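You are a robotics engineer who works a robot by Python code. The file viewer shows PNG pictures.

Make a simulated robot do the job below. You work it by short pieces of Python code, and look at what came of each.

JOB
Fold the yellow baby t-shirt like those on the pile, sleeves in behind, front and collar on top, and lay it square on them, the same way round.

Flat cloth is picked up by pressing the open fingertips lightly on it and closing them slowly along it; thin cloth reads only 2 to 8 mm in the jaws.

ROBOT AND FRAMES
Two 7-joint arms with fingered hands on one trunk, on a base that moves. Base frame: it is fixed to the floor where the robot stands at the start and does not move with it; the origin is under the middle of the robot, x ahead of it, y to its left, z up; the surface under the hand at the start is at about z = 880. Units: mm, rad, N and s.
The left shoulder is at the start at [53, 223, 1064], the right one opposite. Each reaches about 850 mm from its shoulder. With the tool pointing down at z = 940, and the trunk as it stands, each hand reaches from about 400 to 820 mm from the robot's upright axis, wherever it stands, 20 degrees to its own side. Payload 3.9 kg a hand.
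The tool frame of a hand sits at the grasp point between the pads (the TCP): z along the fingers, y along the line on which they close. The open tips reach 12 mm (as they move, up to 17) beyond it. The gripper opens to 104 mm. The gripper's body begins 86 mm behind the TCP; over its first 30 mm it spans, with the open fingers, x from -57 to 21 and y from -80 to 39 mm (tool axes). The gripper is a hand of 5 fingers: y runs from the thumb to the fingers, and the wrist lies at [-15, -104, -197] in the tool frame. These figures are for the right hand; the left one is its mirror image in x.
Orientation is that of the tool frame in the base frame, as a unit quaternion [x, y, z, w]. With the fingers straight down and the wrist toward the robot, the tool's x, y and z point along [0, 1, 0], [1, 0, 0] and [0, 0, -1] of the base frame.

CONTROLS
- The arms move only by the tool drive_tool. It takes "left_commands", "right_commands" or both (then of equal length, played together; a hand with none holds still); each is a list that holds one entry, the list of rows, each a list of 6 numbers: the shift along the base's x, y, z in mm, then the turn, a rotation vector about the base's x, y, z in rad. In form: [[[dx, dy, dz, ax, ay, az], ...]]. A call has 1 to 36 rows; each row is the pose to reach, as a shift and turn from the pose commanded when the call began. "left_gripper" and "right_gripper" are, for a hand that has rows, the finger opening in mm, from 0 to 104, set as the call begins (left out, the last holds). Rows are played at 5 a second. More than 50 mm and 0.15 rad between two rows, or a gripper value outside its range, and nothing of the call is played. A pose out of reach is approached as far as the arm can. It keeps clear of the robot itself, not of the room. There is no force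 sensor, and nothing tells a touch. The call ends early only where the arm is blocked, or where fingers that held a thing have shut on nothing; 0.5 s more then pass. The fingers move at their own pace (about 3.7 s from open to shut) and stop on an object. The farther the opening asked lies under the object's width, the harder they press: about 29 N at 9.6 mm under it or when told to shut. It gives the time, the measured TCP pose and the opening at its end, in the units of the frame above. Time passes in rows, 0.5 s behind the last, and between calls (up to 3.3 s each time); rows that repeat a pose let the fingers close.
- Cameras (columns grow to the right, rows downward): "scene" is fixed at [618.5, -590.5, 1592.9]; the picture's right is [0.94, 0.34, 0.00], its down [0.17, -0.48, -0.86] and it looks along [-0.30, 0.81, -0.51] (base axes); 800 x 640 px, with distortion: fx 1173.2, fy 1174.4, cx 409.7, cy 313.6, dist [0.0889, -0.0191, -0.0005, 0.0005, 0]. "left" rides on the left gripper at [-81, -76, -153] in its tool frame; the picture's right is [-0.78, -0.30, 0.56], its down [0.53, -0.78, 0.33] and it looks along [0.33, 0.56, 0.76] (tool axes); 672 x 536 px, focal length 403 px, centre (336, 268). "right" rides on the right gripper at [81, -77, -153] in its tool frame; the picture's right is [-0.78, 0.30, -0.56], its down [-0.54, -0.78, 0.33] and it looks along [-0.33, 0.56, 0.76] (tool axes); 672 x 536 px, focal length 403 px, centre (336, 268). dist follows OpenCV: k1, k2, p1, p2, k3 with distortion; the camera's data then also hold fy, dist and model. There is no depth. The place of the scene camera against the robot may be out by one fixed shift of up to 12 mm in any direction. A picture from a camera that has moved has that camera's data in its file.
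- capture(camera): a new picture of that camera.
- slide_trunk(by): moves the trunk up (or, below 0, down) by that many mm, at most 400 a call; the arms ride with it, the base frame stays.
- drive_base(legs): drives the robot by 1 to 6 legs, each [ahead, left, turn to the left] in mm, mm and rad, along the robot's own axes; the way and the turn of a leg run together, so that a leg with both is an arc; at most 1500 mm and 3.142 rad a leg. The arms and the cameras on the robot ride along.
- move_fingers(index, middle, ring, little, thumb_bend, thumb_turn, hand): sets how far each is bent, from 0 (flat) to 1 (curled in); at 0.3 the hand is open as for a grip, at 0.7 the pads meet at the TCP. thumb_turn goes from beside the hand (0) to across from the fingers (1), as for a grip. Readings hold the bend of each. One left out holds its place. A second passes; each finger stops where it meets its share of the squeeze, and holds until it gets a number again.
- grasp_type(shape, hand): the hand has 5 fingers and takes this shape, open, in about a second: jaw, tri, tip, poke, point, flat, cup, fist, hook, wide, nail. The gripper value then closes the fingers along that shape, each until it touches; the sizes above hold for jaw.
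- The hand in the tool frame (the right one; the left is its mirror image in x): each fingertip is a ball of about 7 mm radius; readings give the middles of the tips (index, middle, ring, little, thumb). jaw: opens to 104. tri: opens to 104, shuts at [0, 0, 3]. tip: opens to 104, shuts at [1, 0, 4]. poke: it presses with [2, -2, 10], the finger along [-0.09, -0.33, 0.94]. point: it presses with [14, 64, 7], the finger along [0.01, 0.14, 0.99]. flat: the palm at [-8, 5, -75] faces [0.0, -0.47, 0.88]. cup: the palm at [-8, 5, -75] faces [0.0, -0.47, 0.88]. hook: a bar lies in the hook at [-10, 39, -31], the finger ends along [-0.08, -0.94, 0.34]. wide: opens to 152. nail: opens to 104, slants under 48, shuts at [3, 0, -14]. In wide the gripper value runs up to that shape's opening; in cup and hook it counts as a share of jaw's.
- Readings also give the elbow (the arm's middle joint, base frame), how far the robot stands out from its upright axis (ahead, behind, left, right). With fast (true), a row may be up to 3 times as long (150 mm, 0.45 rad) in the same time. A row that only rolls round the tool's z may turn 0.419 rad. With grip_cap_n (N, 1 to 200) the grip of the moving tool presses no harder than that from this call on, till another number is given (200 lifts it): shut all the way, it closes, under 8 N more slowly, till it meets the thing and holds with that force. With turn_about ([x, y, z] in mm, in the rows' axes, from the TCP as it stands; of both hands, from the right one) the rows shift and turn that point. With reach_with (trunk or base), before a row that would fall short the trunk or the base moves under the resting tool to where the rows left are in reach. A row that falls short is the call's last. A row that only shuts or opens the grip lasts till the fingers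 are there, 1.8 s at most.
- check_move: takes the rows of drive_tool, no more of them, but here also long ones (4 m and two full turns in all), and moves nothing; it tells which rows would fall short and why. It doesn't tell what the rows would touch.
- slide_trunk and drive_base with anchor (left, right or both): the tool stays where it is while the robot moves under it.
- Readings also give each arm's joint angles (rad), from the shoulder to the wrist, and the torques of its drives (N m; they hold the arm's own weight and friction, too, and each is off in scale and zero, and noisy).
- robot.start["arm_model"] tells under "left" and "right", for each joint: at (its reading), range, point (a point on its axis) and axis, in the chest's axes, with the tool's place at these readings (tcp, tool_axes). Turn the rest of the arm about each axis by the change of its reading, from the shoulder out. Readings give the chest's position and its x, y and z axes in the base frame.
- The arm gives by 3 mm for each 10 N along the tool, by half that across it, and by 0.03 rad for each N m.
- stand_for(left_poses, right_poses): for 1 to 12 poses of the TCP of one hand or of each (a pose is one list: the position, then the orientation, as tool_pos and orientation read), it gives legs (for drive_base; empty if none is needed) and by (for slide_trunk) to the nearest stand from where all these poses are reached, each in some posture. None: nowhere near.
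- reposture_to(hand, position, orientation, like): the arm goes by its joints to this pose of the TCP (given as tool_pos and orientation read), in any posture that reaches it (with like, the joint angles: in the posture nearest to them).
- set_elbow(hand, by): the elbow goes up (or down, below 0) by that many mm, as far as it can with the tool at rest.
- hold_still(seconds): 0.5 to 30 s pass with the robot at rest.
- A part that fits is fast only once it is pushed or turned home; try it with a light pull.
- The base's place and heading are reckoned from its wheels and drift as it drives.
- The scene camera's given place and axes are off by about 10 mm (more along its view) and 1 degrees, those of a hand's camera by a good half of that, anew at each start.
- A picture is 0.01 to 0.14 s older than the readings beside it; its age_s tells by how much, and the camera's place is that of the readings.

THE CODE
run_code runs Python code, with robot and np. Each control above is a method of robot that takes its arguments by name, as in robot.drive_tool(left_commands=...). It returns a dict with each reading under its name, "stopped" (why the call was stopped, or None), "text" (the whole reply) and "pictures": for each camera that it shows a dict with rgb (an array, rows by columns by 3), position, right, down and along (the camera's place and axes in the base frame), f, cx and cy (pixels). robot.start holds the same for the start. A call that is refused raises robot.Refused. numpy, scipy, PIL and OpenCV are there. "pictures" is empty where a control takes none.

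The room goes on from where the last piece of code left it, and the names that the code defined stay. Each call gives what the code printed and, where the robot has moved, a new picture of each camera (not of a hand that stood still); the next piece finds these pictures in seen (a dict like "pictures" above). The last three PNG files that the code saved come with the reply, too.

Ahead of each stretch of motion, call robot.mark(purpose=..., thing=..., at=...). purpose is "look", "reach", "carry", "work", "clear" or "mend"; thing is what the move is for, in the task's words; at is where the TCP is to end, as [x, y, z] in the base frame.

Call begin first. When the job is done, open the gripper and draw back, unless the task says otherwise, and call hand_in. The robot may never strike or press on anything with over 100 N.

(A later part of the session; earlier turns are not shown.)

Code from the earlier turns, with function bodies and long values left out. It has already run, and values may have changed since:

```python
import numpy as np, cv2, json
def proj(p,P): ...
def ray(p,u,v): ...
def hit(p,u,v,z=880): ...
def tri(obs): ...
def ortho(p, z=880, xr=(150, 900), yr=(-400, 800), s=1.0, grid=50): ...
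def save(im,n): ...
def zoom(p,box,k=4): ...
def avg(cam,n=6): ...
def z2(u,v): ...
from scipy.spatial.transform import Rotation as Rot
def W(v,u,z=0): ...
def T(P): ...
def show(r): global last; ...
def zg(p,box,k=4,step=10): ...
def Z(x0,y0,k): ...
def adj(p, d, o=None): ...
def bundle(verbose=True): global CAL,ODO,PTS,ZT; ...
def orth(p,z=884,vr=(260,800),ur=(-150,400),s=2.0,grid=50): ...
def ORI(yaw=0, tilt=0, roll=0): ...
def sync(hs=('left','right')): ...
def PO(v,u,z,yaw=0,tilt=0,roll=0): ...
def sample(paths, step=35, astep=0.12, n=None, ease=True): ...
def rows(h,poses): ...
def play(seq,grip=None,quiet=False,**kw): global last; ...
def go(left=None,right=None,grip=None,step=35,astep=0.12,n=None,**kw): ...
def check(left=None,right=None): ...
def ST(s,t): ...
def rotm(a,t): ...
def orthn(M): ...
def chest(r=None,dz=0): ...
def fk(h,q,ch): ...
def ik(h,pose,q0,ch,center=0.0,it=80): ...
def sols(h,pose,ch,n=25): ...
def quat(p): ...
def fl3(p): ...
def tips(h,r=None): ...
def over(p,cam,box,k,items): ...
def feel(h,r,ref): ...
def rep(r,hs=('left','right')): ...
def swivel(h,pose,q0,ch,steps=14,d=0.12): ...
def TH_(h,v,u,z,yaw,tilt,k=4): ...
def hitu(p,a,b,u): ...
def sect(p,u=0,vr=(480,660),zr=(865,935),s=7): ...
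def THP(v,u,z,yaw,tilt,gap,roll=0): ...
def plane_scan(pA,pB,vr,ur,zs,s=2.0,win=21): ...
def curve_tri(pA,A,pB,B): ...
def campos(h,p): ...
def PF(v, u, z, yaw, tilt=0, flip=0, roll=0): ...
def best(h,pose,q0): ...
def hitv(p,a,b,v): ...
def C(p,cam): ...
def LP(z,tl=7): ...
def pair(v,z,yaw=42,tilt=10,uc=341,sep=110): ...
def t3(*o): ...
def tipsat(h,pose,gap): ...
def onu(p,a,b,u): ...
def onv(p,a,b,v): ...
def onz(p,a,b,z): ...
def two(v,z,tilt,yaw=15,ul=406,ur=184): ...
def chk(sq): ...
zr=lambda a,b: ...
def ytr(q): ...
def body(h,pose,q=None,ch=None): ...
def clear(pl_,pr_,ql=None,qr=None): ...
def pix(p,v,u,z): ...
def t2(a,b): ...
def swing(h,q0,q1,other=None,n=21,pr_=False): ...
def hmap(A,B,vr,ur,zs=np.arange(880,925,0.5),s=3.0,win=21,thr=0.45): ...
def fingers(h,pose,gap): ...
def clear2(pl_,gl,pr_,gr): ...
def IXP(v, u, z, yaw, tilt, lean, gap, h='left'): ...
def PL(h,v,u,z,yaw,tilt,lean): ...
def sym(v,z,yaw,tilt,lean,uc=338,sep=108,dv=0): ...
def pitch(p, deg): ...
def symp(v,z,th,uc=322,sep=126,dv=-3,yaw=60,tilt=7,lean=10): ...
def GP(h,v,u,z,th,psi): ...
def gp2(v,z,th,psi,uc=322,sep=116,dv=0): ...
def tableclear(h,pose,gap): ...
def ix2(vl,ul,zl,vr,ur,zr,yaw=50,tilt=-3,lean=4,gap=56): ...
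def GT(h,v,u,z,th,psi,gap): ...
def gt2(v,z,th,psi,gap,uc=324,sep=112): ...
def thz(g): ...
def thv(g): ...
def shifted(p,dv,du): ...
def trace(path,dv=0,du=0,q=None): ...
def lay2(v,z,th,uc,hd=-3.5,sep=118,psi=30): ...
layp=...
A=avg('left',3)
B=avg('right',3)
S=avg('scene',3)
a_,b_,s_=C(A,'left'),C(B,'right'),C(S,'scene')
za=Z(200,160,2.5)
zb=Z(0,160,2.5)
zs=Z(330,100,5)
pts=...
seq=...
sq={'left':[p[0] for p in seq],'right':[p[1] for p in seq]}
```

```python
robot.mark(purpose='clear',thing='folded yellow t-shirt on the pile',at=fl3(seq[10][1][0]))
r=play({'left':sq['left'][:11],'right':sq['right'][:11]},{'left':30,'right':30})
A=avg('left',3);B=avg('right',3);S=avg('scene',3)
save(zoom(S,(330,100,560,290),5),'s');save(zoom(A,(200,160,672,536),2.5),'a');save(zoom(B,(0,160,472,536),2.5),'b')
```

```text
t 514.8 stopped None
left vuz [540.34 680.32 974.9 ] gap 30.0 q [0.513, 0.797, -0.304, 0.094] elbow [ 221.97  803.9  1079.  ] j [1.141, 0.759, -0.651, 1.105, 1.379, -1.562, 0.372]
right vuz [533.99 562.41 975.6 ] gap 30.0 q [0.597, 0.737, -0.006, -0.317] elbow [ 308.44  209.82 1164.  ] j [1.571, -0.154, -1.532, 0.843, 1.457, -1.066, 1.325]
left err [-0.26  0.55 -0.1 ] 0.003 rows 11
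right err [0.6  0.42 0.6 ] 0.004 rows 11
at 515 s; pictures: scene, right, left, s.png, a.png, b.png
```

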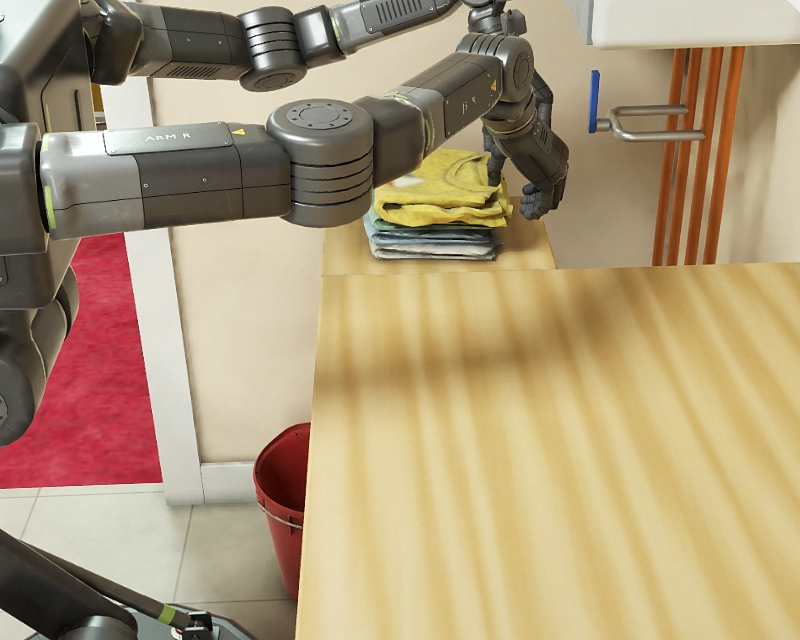

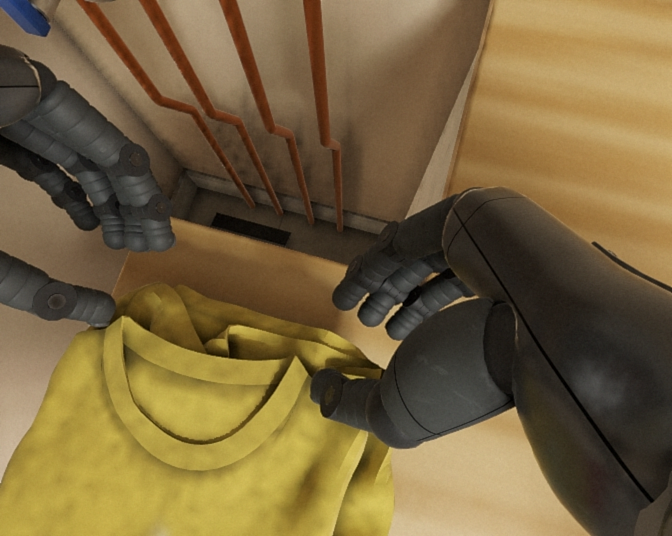

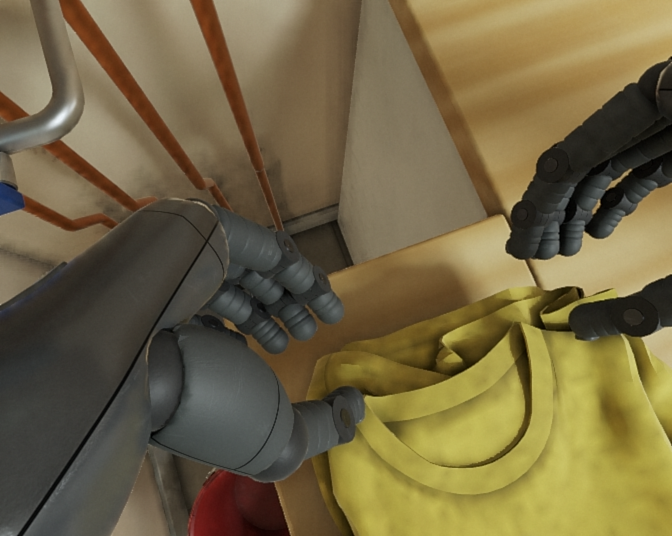

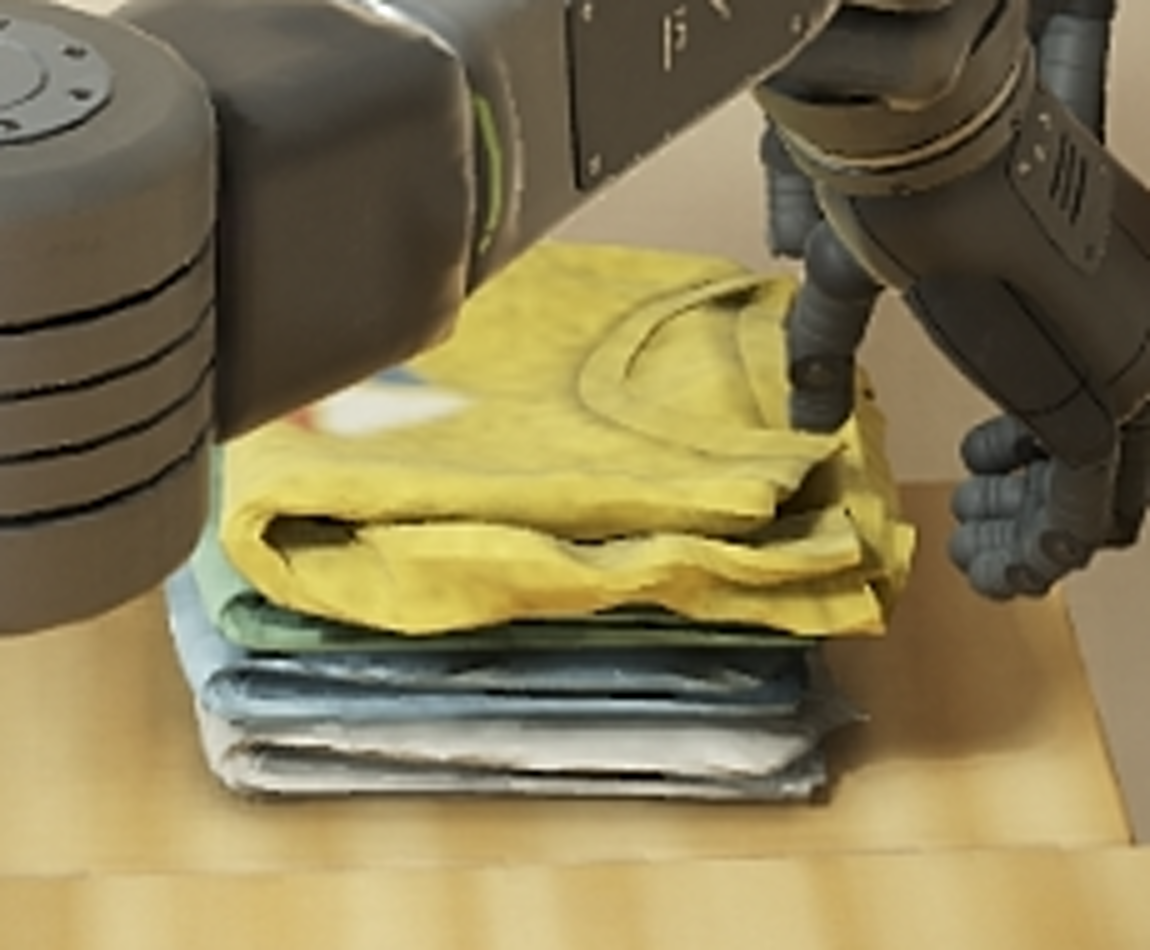

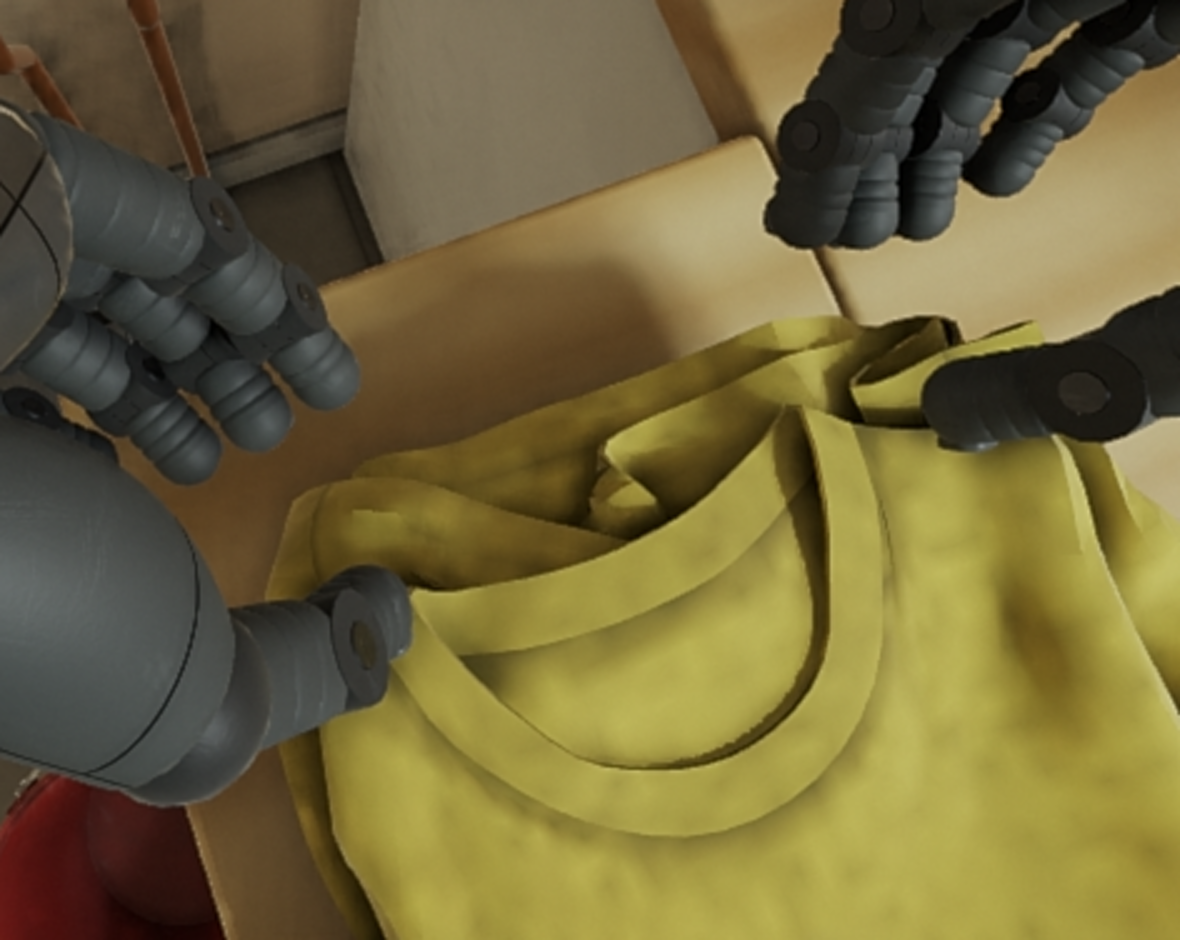

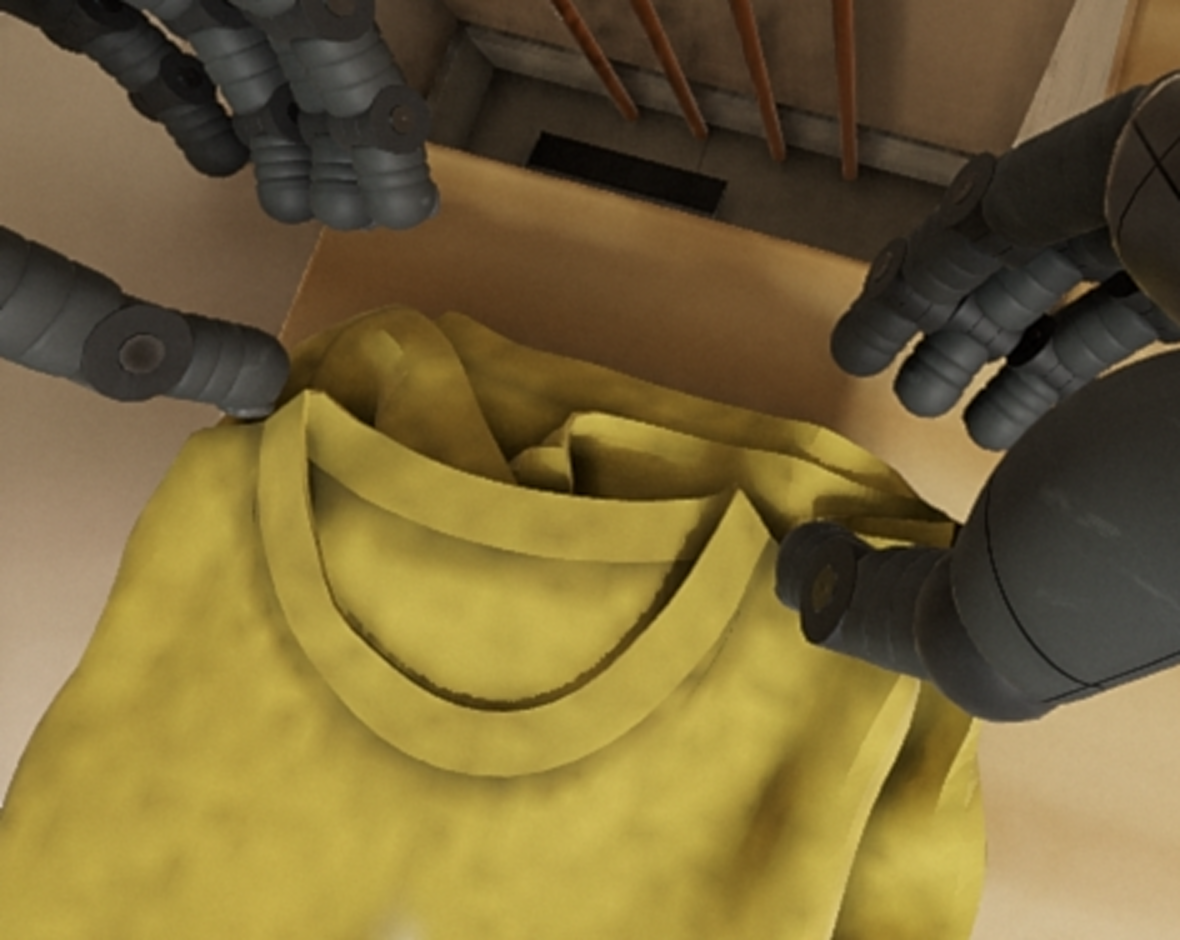

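```python
up=[lay2(v,z,th,621,sep=sp) for v,z,th,sp in((537,990,-22,122),(520,1015,-19,140),(490,1040,-15,165),(472,1048,-13,176))]
s2=sample({'left':[p[0] for p in up],'right':[p[1] for p in up]},step=18);assert chk(s2)
robot.mark(purpose='clear',thing='folded yellow t-shirt on the pile',at=fl3(up[-1][1][0]))
r=play(s2)
A=avg('left',5);B=avg('right',5);S=avg('scene',5)
a_,b_,s_=C(A,'left'),C(B,'right'),C(S,'scene')
save(zoom(S,(330,100,560,290),5),'s')
save(np.hstack([orth(a_,960,(320,560),(500,740),3),orth(b_,960,(320,560),(500,740),3)]),'o')
```

```text
t 517.1 stopped None
left vuz [ 477.27  708.44 1048.8 ] gap 30.0 q [0.537, 0.796, -0.238, 0.146] elbow [ 150.74  865.61 1092.  ] j [1.009, 1.037, -0.496, 1.515, 1.525, -1.52, 0.482]
right vuz [ 467.14  532.62 1048.6 ] gap 30.0 q [0.586, 0.761, 0.063, -0.272] elbow [ 311.55  131.1  1218.  ] j [1.737, 0.087, -1.566, 1.463, 1.272, -1.121, 1.745]
left err [-0.11 -0.4   0.8 ] 0.007 rows 8
right err [ 0.51 -0.54  0.6 ] 0.003 rows 8
at 517 s; pictures: scene, right, left, s.png, o.png
```

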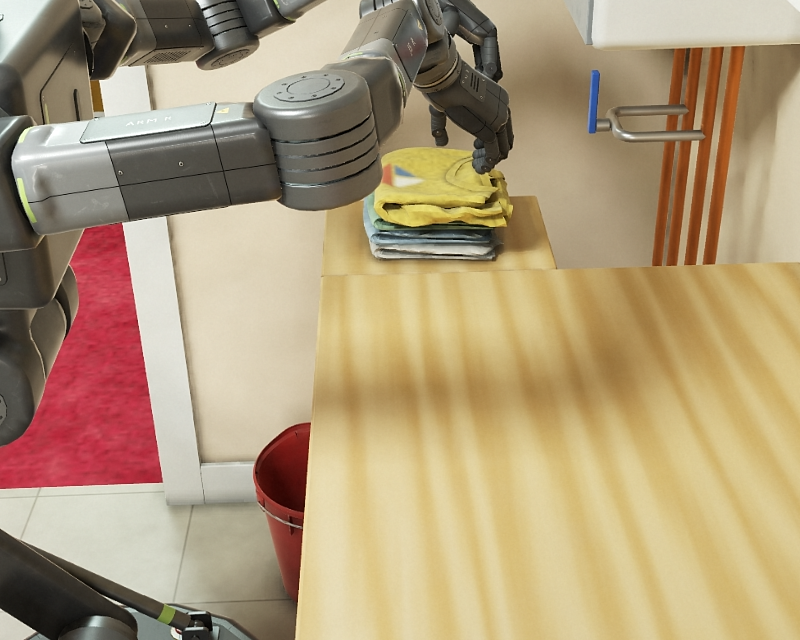

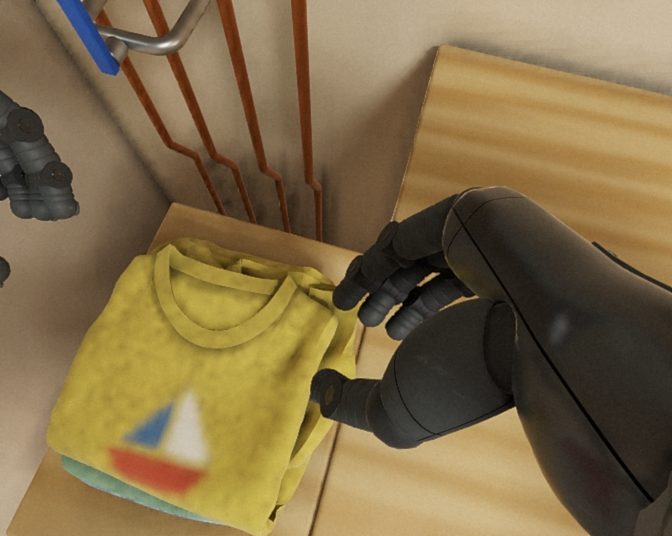

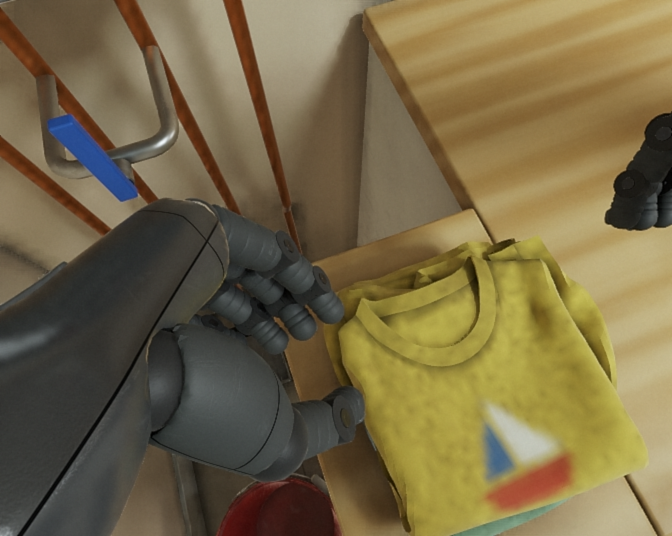

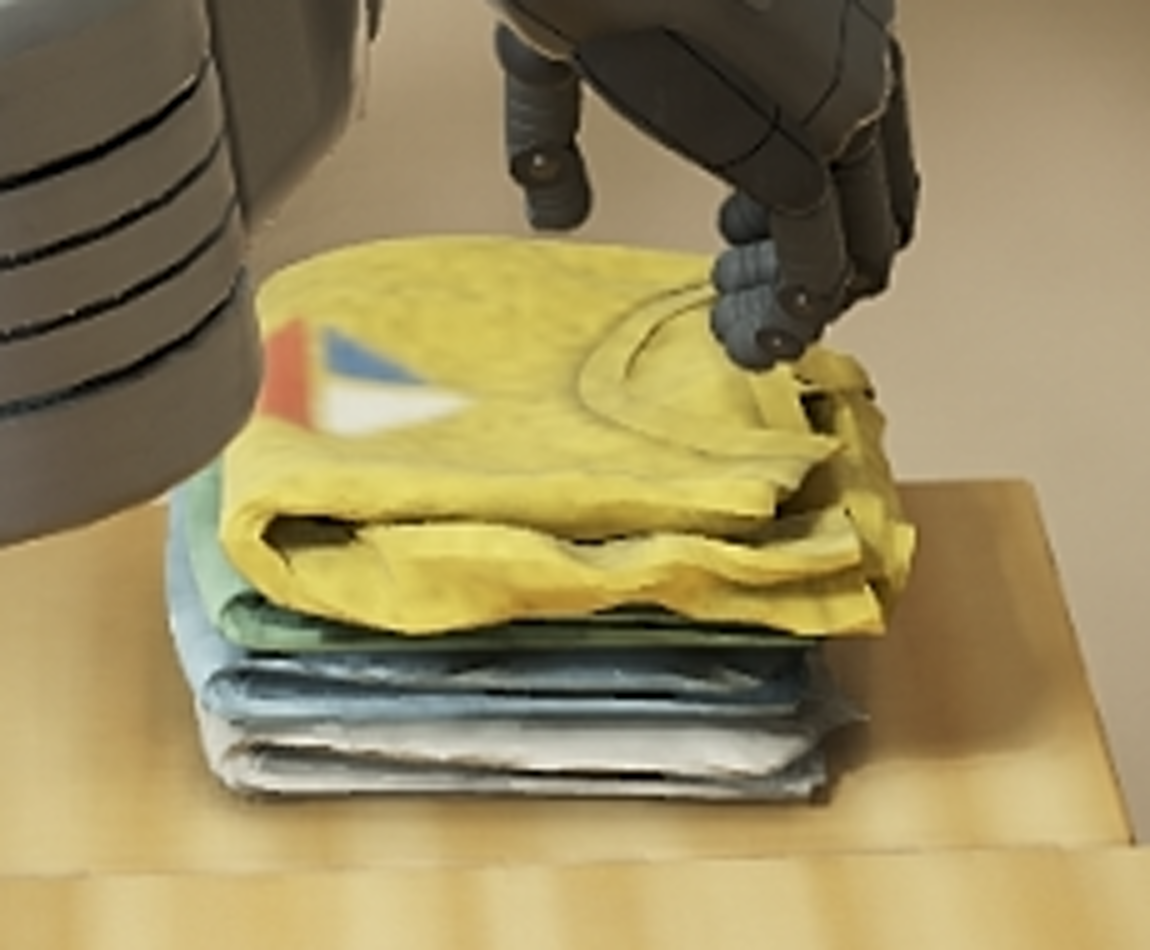

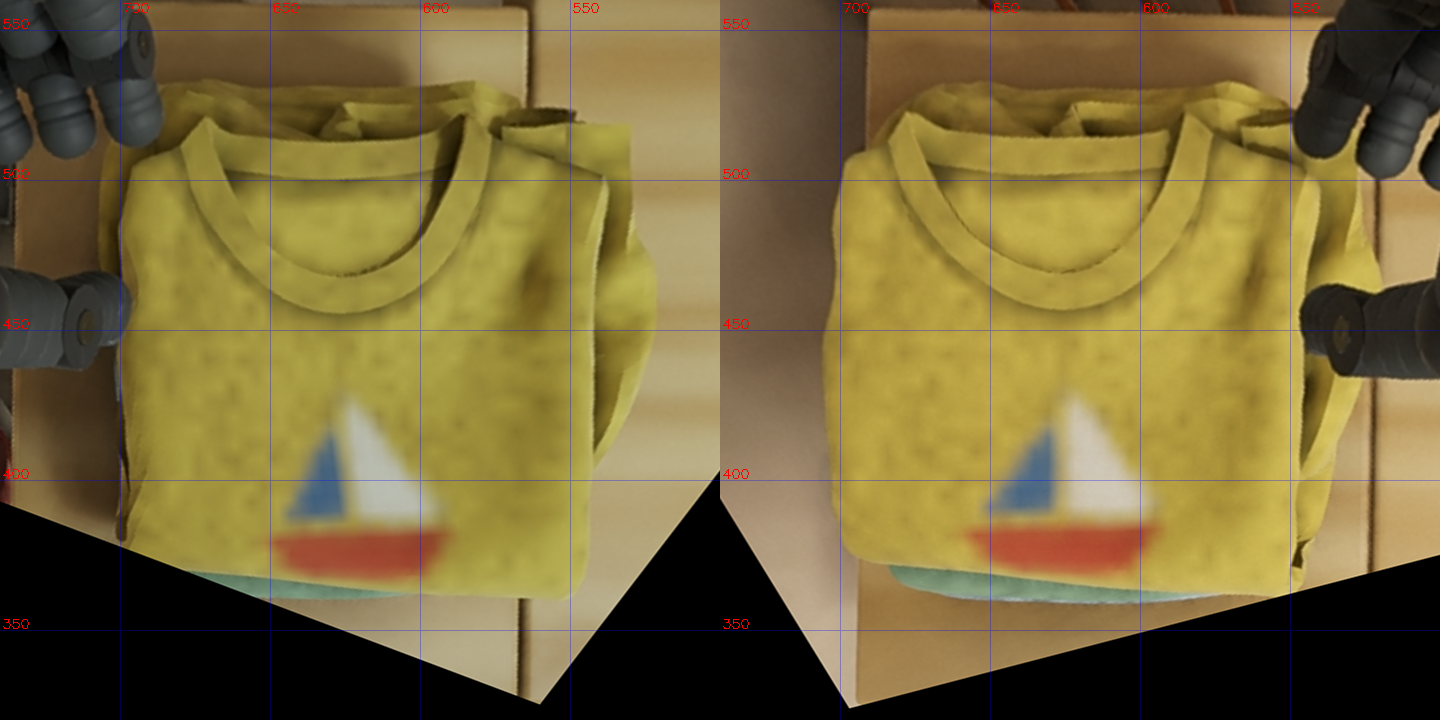

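```python
save(zoom(A,(470,210,672,490),4),'a');save(zoom(B,(220,230,420,536),4),'b');save(zoom(S,(360,165,525,245),8),'s')
zz,sc,col=hmap(a_,b_,(350,545),(510,720),zs=np.arange(925,990,0.5),s=3.0)
print('   ',list(range(700,515,-15)))
for v in range(525,360,-15): print(v,[int(zz[int((545-v)*3),int((720-u)*3)]) if sc[int((545-v)*3),int((720-u)*3)]>0.55 else 0 for u in range(700,515,-15)])
print(T(a_['position']),T(b_['position']))
```

```text
[700, 685, 670, 655, 640, 625, 610, 595, 580, 565, 550, 535, 520]
525 [0, 0, 0, 941, 947, 957, 963, 0, 0, 948, 952, 984, 0]
510 [0, 966, 967, 925, 982, 981, 971, 957, 961, 955, 951, 0, 0]
495 [964, 966, 966, 966, 966, 976, 963, 961, 960, 961, 968, 964, 934]
480 [963, 966, 963, 961, 960, 962, 964, 984, 959, 960, 986, 960, 929]
465 [935, 970, 966, 958, 954, 0, 962, 962, 958, 958, 965, 925, 946]
450 [970, 975, 969, 963, 958, 964, 959, 958, 956, 965, 966, 974, 927]
435 [965, 976, 971, 966, 960, 958, 959, 956, 957, 961, 965, 0, 0]
420 [969, 977, 972, 940, 961, 959, 957, 927, 958, 964, 965, 964, 928]
405 [934, 976, 972, 971, 966, 962, 959, 960, 961, 966, 967, 0, 927]
390 [0, 0, 972, 949, 980, 967, 976, 963, 966, 973, 0, 0, 0]
375 [960, 967, 0, 965, 958, 960, 968, 968, 969, 969, 960, 964, 928]
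[ 445.84  712.57 1234.7 ] [ 429.06  530.45 1239.01]
at 517 s; pictures: a.png, b.png, s.png
```

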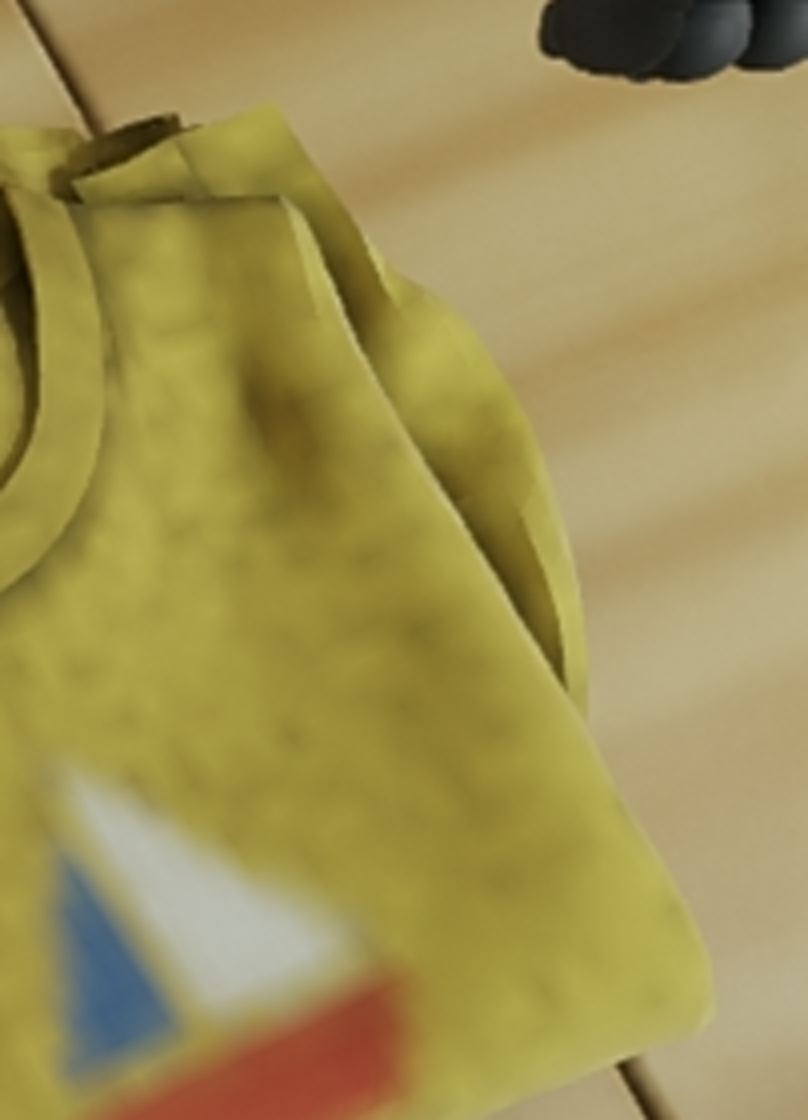

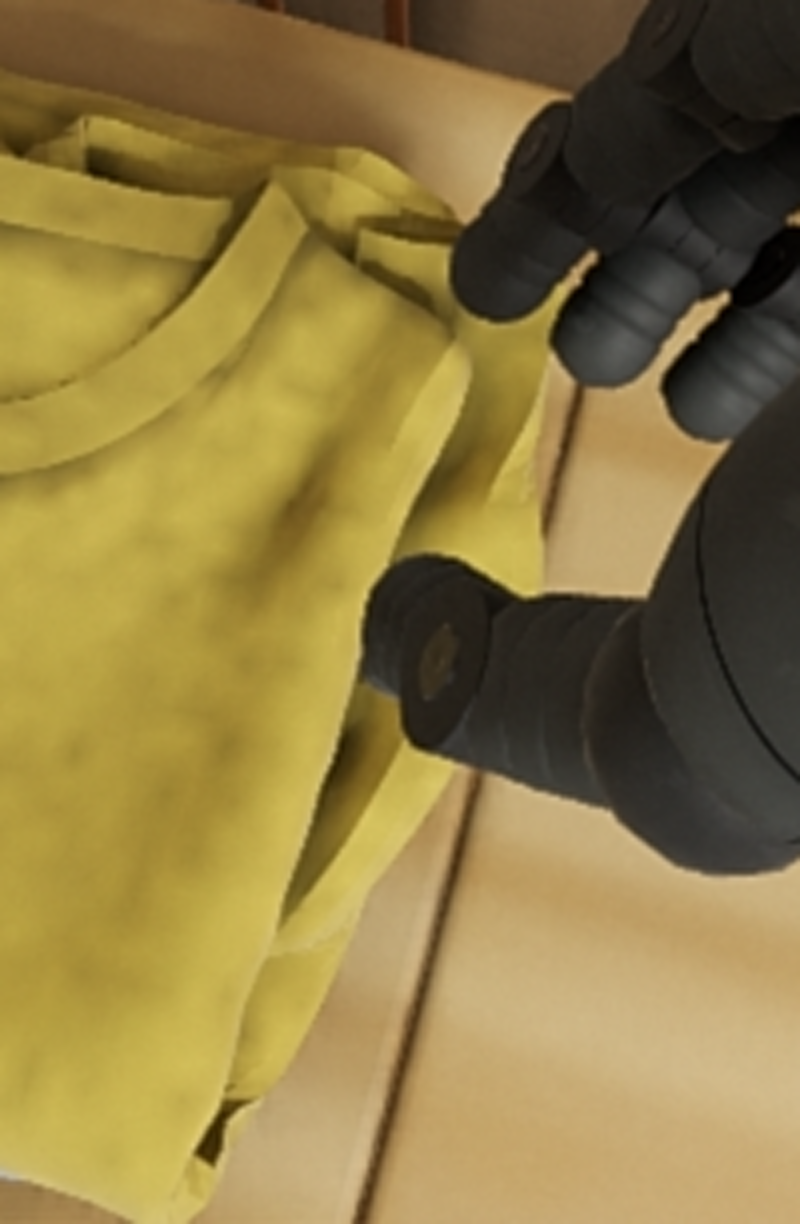

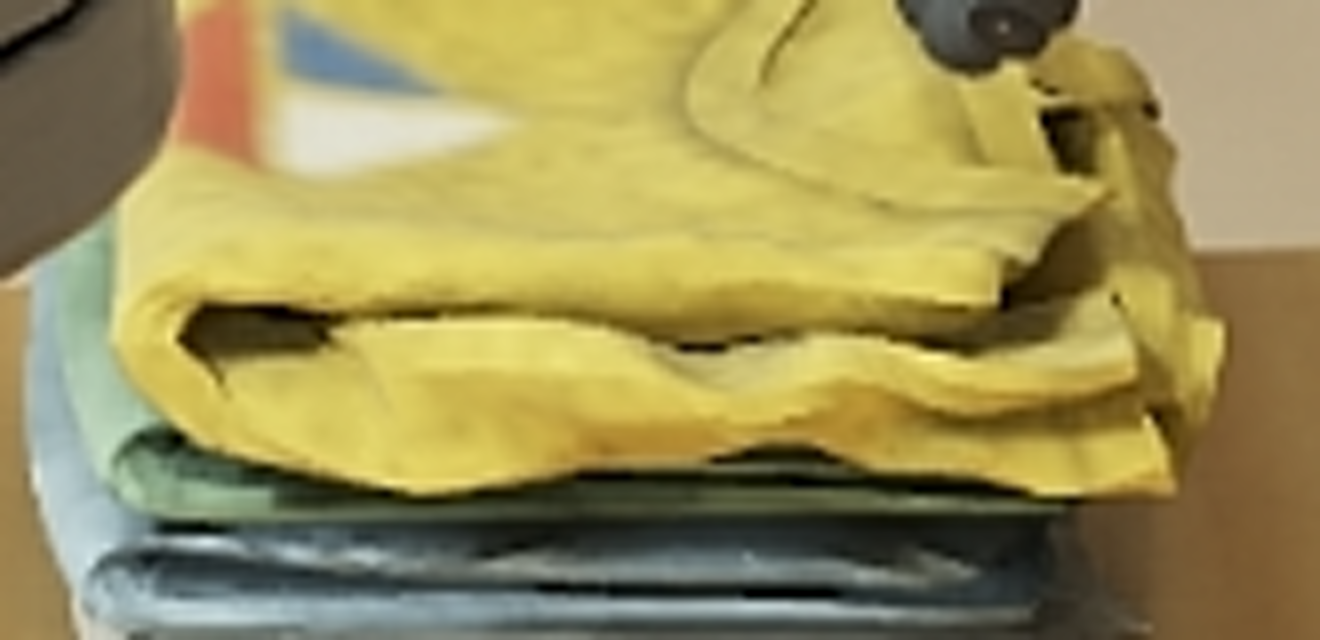

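```python
Lp=[GP('left',468,680,1012,-5,24),GP('left',463,664,985,0,20),GP('left',462,662,964,0,20)]
Rp=[GP('right',469,508,1012,-5,25),GP('right',471,499,978,0,22),GP('right',472,503,954,0,22)]
Rend=GP('right',472,537,954,0,22)
print(clear2(Lp[-1],60,Rend,42),np.array([T(x) for x in tipsat('left',Lp[-1],60)]).round(0).tolist(),np.array([T(x) for x in tipsat('right',Rend,42)]).round(0).tolist())
s2=sample({'left':Lp,'right':Rp},step=12,astep=0.08);print(len(s2['left']))
s3=sample({'left':Lp+[Lp[-1]],'right':Rp+[Rend]},step=14)
assert chk(s3)
robot.mark(purpose='reach',thing='bulging right side of the yellow t-shirt',at=fl3(Rp[-1][0]))
r=play(s2,{'left':60,'right':42})
for h in('left','right'): print(np.array([T(x) for x in tips(h)]).round(0).tolist())
A=avg('left',3);B=avg('right',3);S=avg('scene',3)
save(zoom(S,(330,100,560,290),5),'s')
```

```text
(33, 70, 70) [[499.0, 655.0, 962.0], [499.0, 671.0, 956.0], [500.0, 687.0, 955.0], [502.0, 706.0, 961.0], [424.0, 661.0, 961.0]] [[500.0, 544.0, 953.0], [500.0, 528.0, 946.0], [501.0, 512.0, 944.0], [503.0, 494.0, 949.0], [443.0, 538.0, 951.0]]
10
t 519.6 stopped None
left vuz [461.69 662.01 964.9 ] gap 58.6 q [0.554, 0.814, -0.099, 0.144] elbow [  98.72  880.93 1068.  ] j [0.677, 1.133, -0.515, 1.913, 1.197, -1.126, 0.682]
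right vuz [471.52 503.33 954.4 ] gap 40.5 q [0.55, 0.813, 0.106, -0.157] elbow [ 313.8   120.51 1187.  ] j [1.655, 0.119, -1.77, 1.602, 0.899, -1.045, 1.852]
left err [-0.31  0.01  0.9 ] 0.004 rows 10
right err [-0.48  0.33  0.4 ] 0.004 rows 10
[[498.0, 655.0, 963.0], [498.0, 671.0, 958.0], [499.0, 687.0, 954.0], [501.0, 705.0, 961.0], [424.0, 661.0, 963.0]]
[[499.0, 511.0, 953.0], [500.0, 494.0, 947.0], [500.0, 478.0, 944.0], [501.0, 460.0, 950.0], [442.0, 504.0, 951.0]]
at 520 s; pictures: scene, right, left, s.png
```

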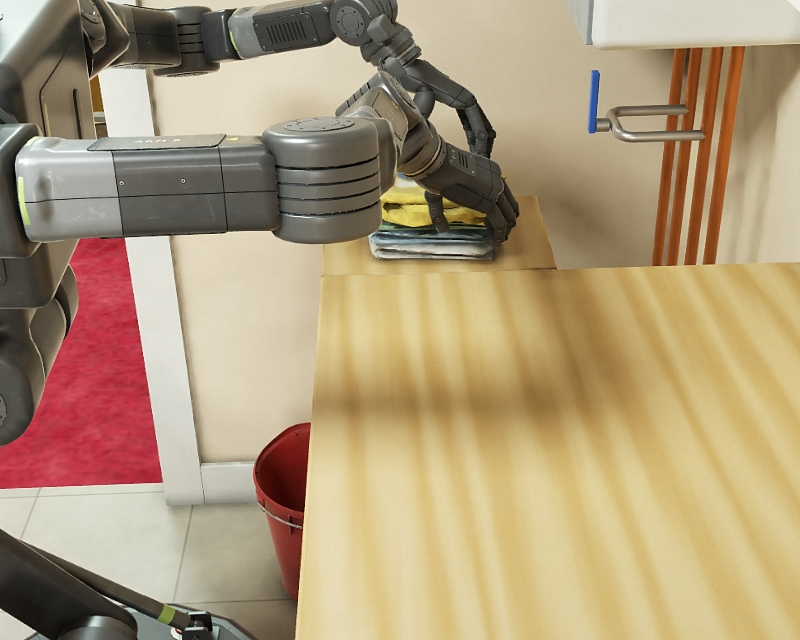

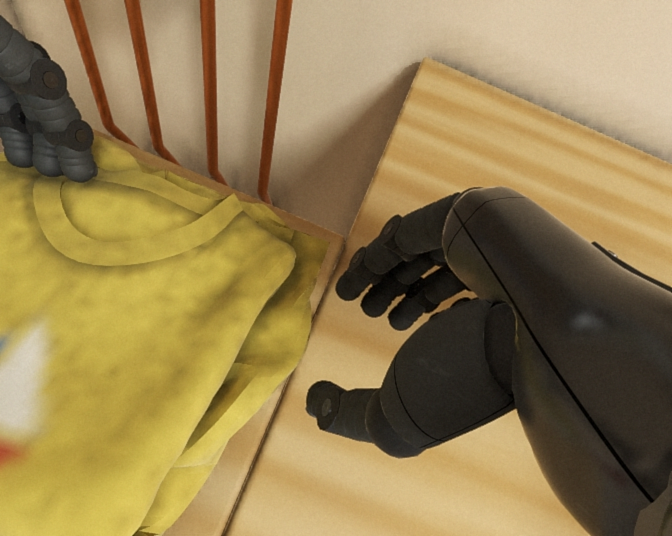

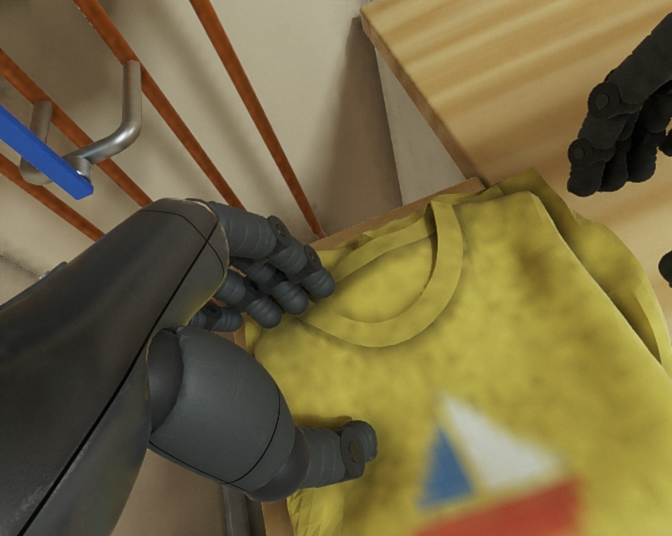

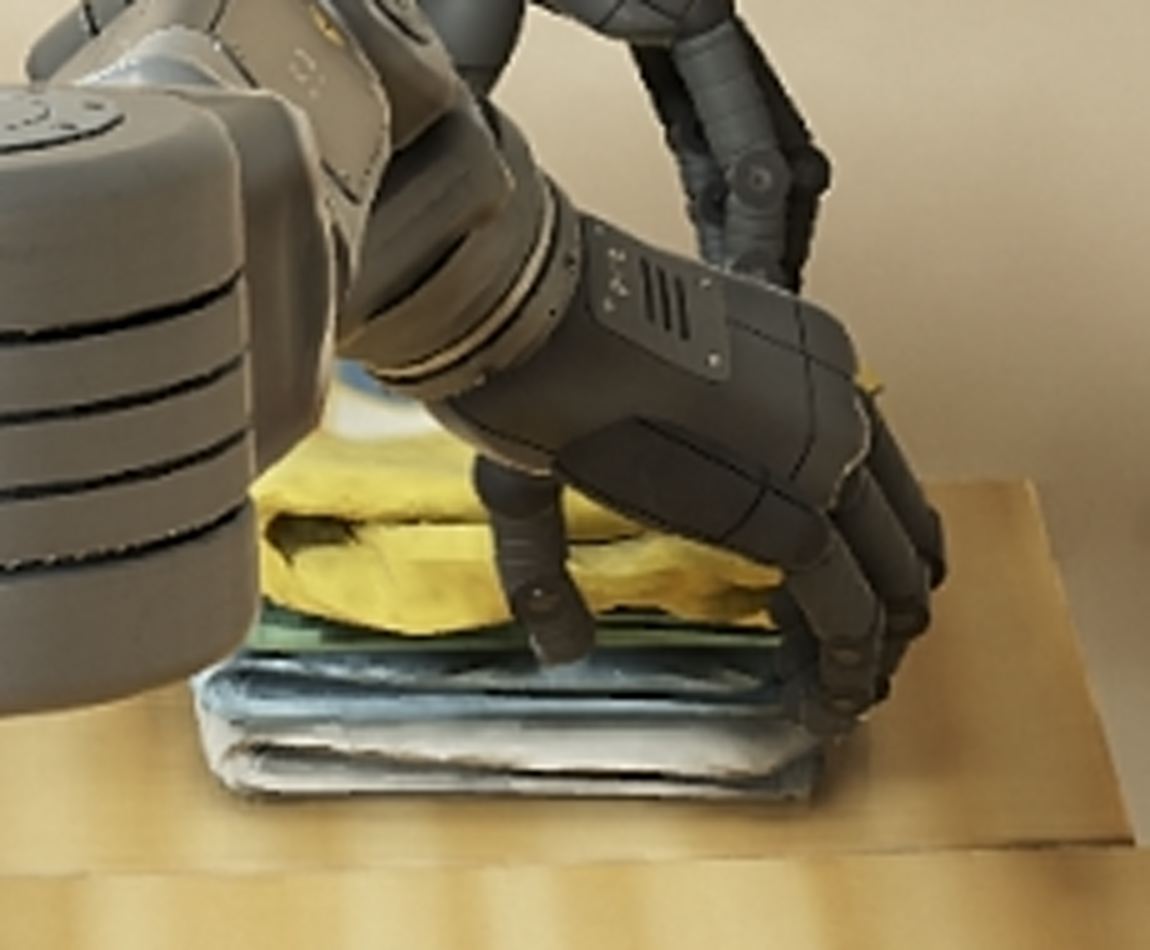

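```python
def yawed(p,deg): return (p[0],Rot.from_euler('z',deg,degrees=True)*p[1])
Rp=[yawed(GP('right',472,515,953,0,22),-5),yawed(GP('right',472,537,952,0,22),-6)]
Lp=[GP('left',462,662,960,0,20)]*2
s2=sample({'left':Lp,'right':Rp},step=4.5);print(len(s2['left']));assert chk(s2)
robot.mark(purpose='work',thing='tuck in the right side of the yellow t-shirt',at=fl3(Rp[-1][0]))
r=play(s2)
for h in('left','right'): print(np.array([T(x) for x in tips(h)]).round(0).tolist())
A=avg('left',3);B=avg('right',3);S=avg('scene',3)
a_,b_,s_=C(A,'left'),C(B,'right'),C(S,'scene')
save(zoom(S,(330,100,560,290),5),'s')
save(np.hstack([orth(a_,960,(320,560),(500,740),3),orth(b_,960,(320,560),(500,740),3)]),'o')
```

```text
9
t 522.0 stopped None
left vuz [462.14 662.04 962.  ] gap 40.8 q [0.554, 0.814, -0.097, 0.145] elbow [  97.79  881.3  1067.  ] j [0.67, 1.133, -0.515, 1.913, 1.192, -1.115, 0.681]
right vuz [471.89 536.98 952.7 ] gap 40.5 q [0.591, 0.784, 0.115, -0.149] elbow [ 314.09  164.53 1181.  ] j [1.635, -0.012, -1.752, 1.499, 0.876, -1.148, 1.951]
left err [0.14 0.04 2.  ] 0.004 rows 9
right err [-0.11 -0.02  0.7 ] 0.008 rows 9
[[488.0, 655.0, 961.0], [490.0, 671.0, 954.0], [485.0, 687.0, 951.0], [486.0, 707.0, 958.0], [434.0, 660.0, 960.0]]
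[[500.0, 542.0, 951.0], [499.0, 525.0, 945.0], [497.0, 509.0, 943.0], [497.0, 491.0, 949.0], [443.0, 541.0, 949.0]]
at 522 s; pictures: scene, right, left, s.png, o.png
```

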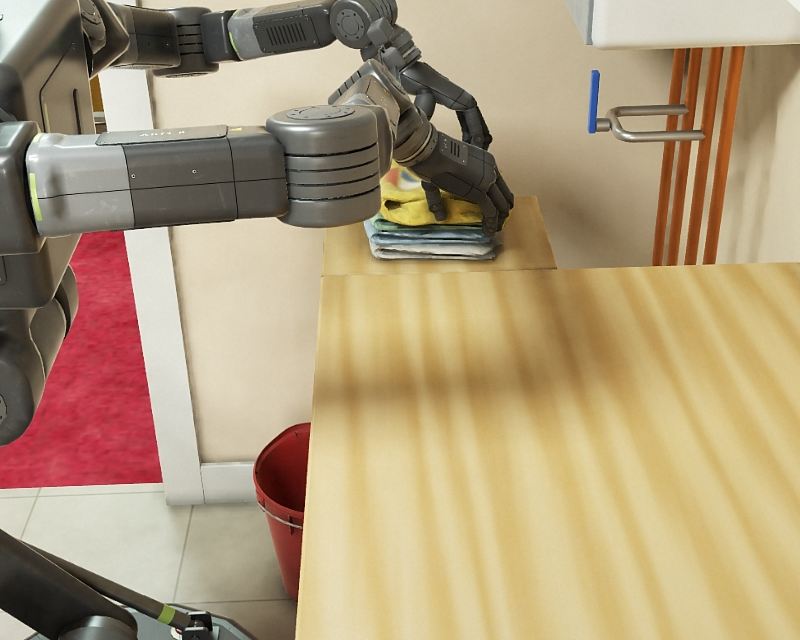

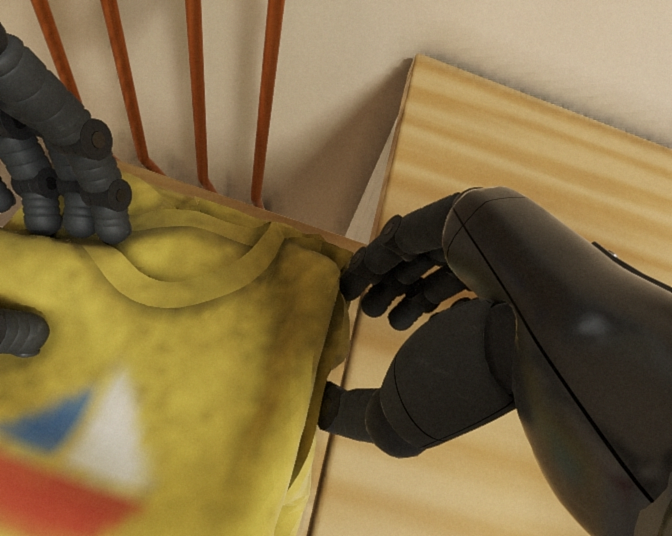

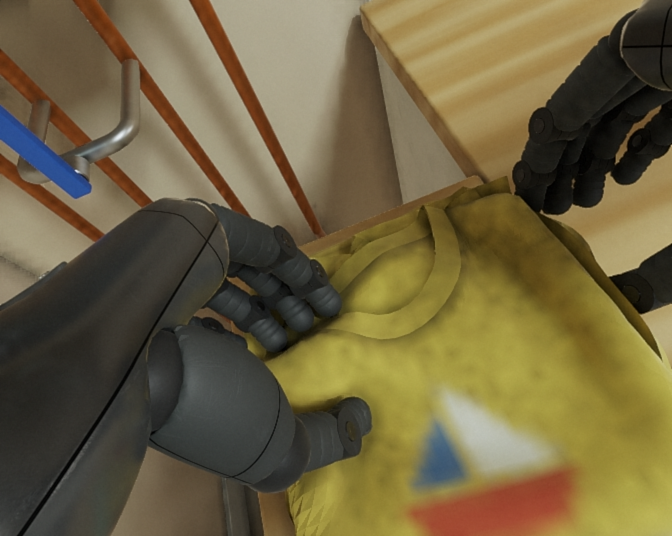

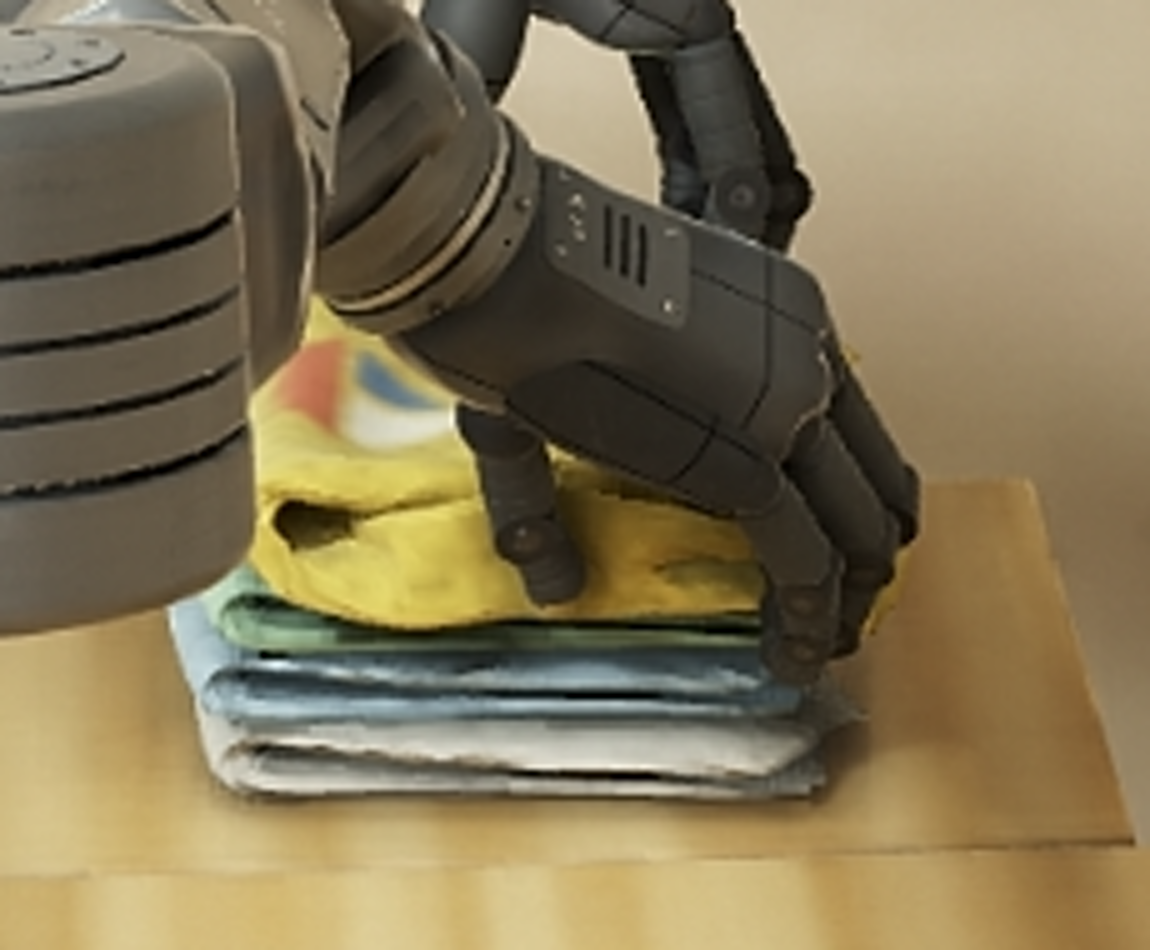

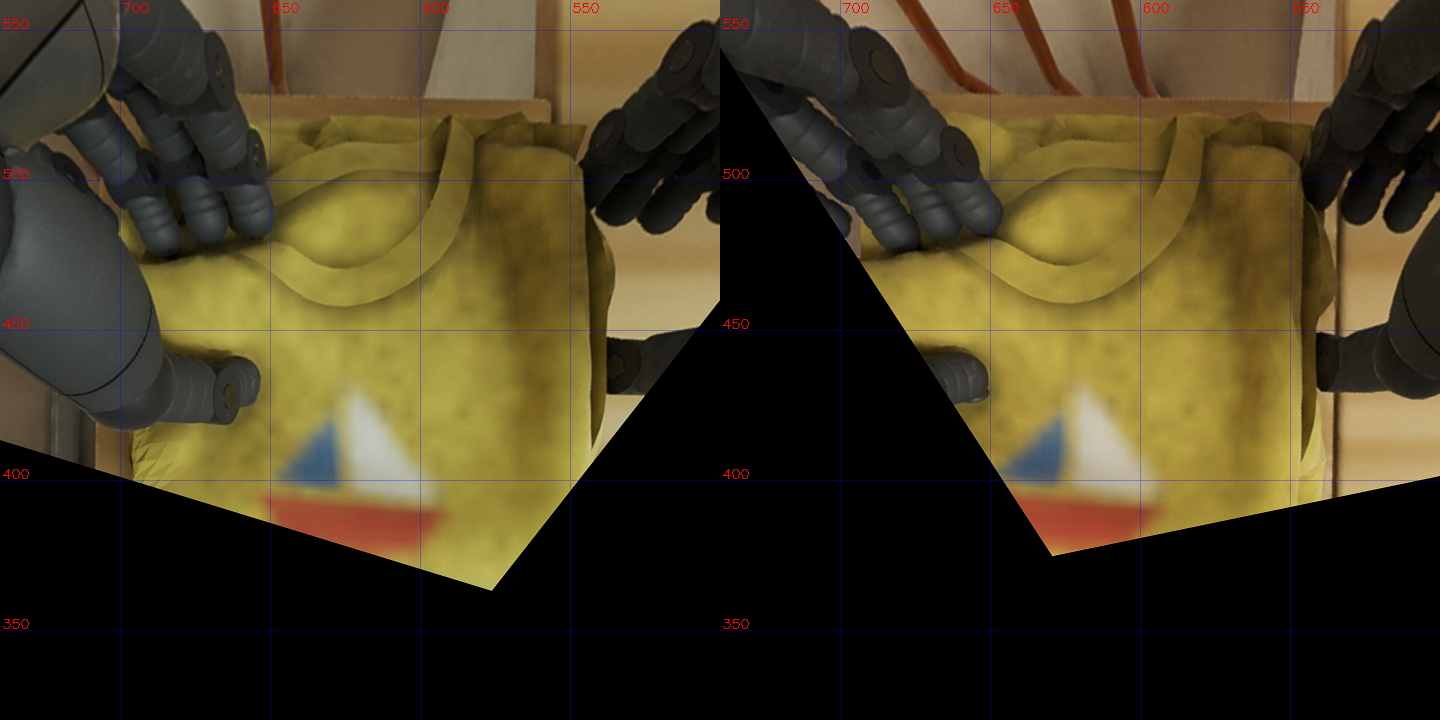

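```python
robot.mark(purpose='mend',thing='ridge in the yellow t-shirt under the left fingers',at=fl3(W(462,662,964)))
r=play({'left':[GP('left',462,662,z,0,20) for z in (961,962,962.5,963,963)]},{'left':62})
for h in('left','right'): print(np.array([T(x) for x in tips(h)]).round(0).tolist())
A=avg('left',3);B=avg('right',3);S=avg('scene',3)
a_,b_,s_=C(A,'left'),C(B,'right'),C(S,'scene')
save(np.hstack([orth(a_,960,(320,560),(500,740),3),orth(b_,960,(320,560),(500,740),3)]),'o')
```

```text
t 523.5 stopped None
left vuz [461.67 662.23 963.4 ] gap 63.2 q [0.554, 0.814, -0.1, 0.144] elbow [  97.79  881.3  1068.  ] j [0.674, 1.133, -0.515, 1.913, 1.197, -1.124, 0.681]
right vuz [472.04 536.81 952.7 ] gap 40.5 q [0.591, 0.784, 0.115, -0.149] elbow [ 314.65  163.23 1181.  ] j [1.635, -0.012, -1.752, 1.499, 0.876, -1.148, 1.951]
left err [-0.33  0.23  0.4 ] 0.006 rows 5
[[498.0, 655.0, 962.0], [500.0, 671.0, 956.0], [499.0, 688.0, 954.0], [502.0, 708.0, 960.0], [420.0, 661.0, 960.0]]
[[500.0, 541.0, 951.0], [499.0, 525.0, 945.0], [497.0, 509.0, 943.0], [497.0, 490.0, 949.0], [443.0, 540.0, 949.0]]
at 524 s; pictures: scene, left, o.png
```

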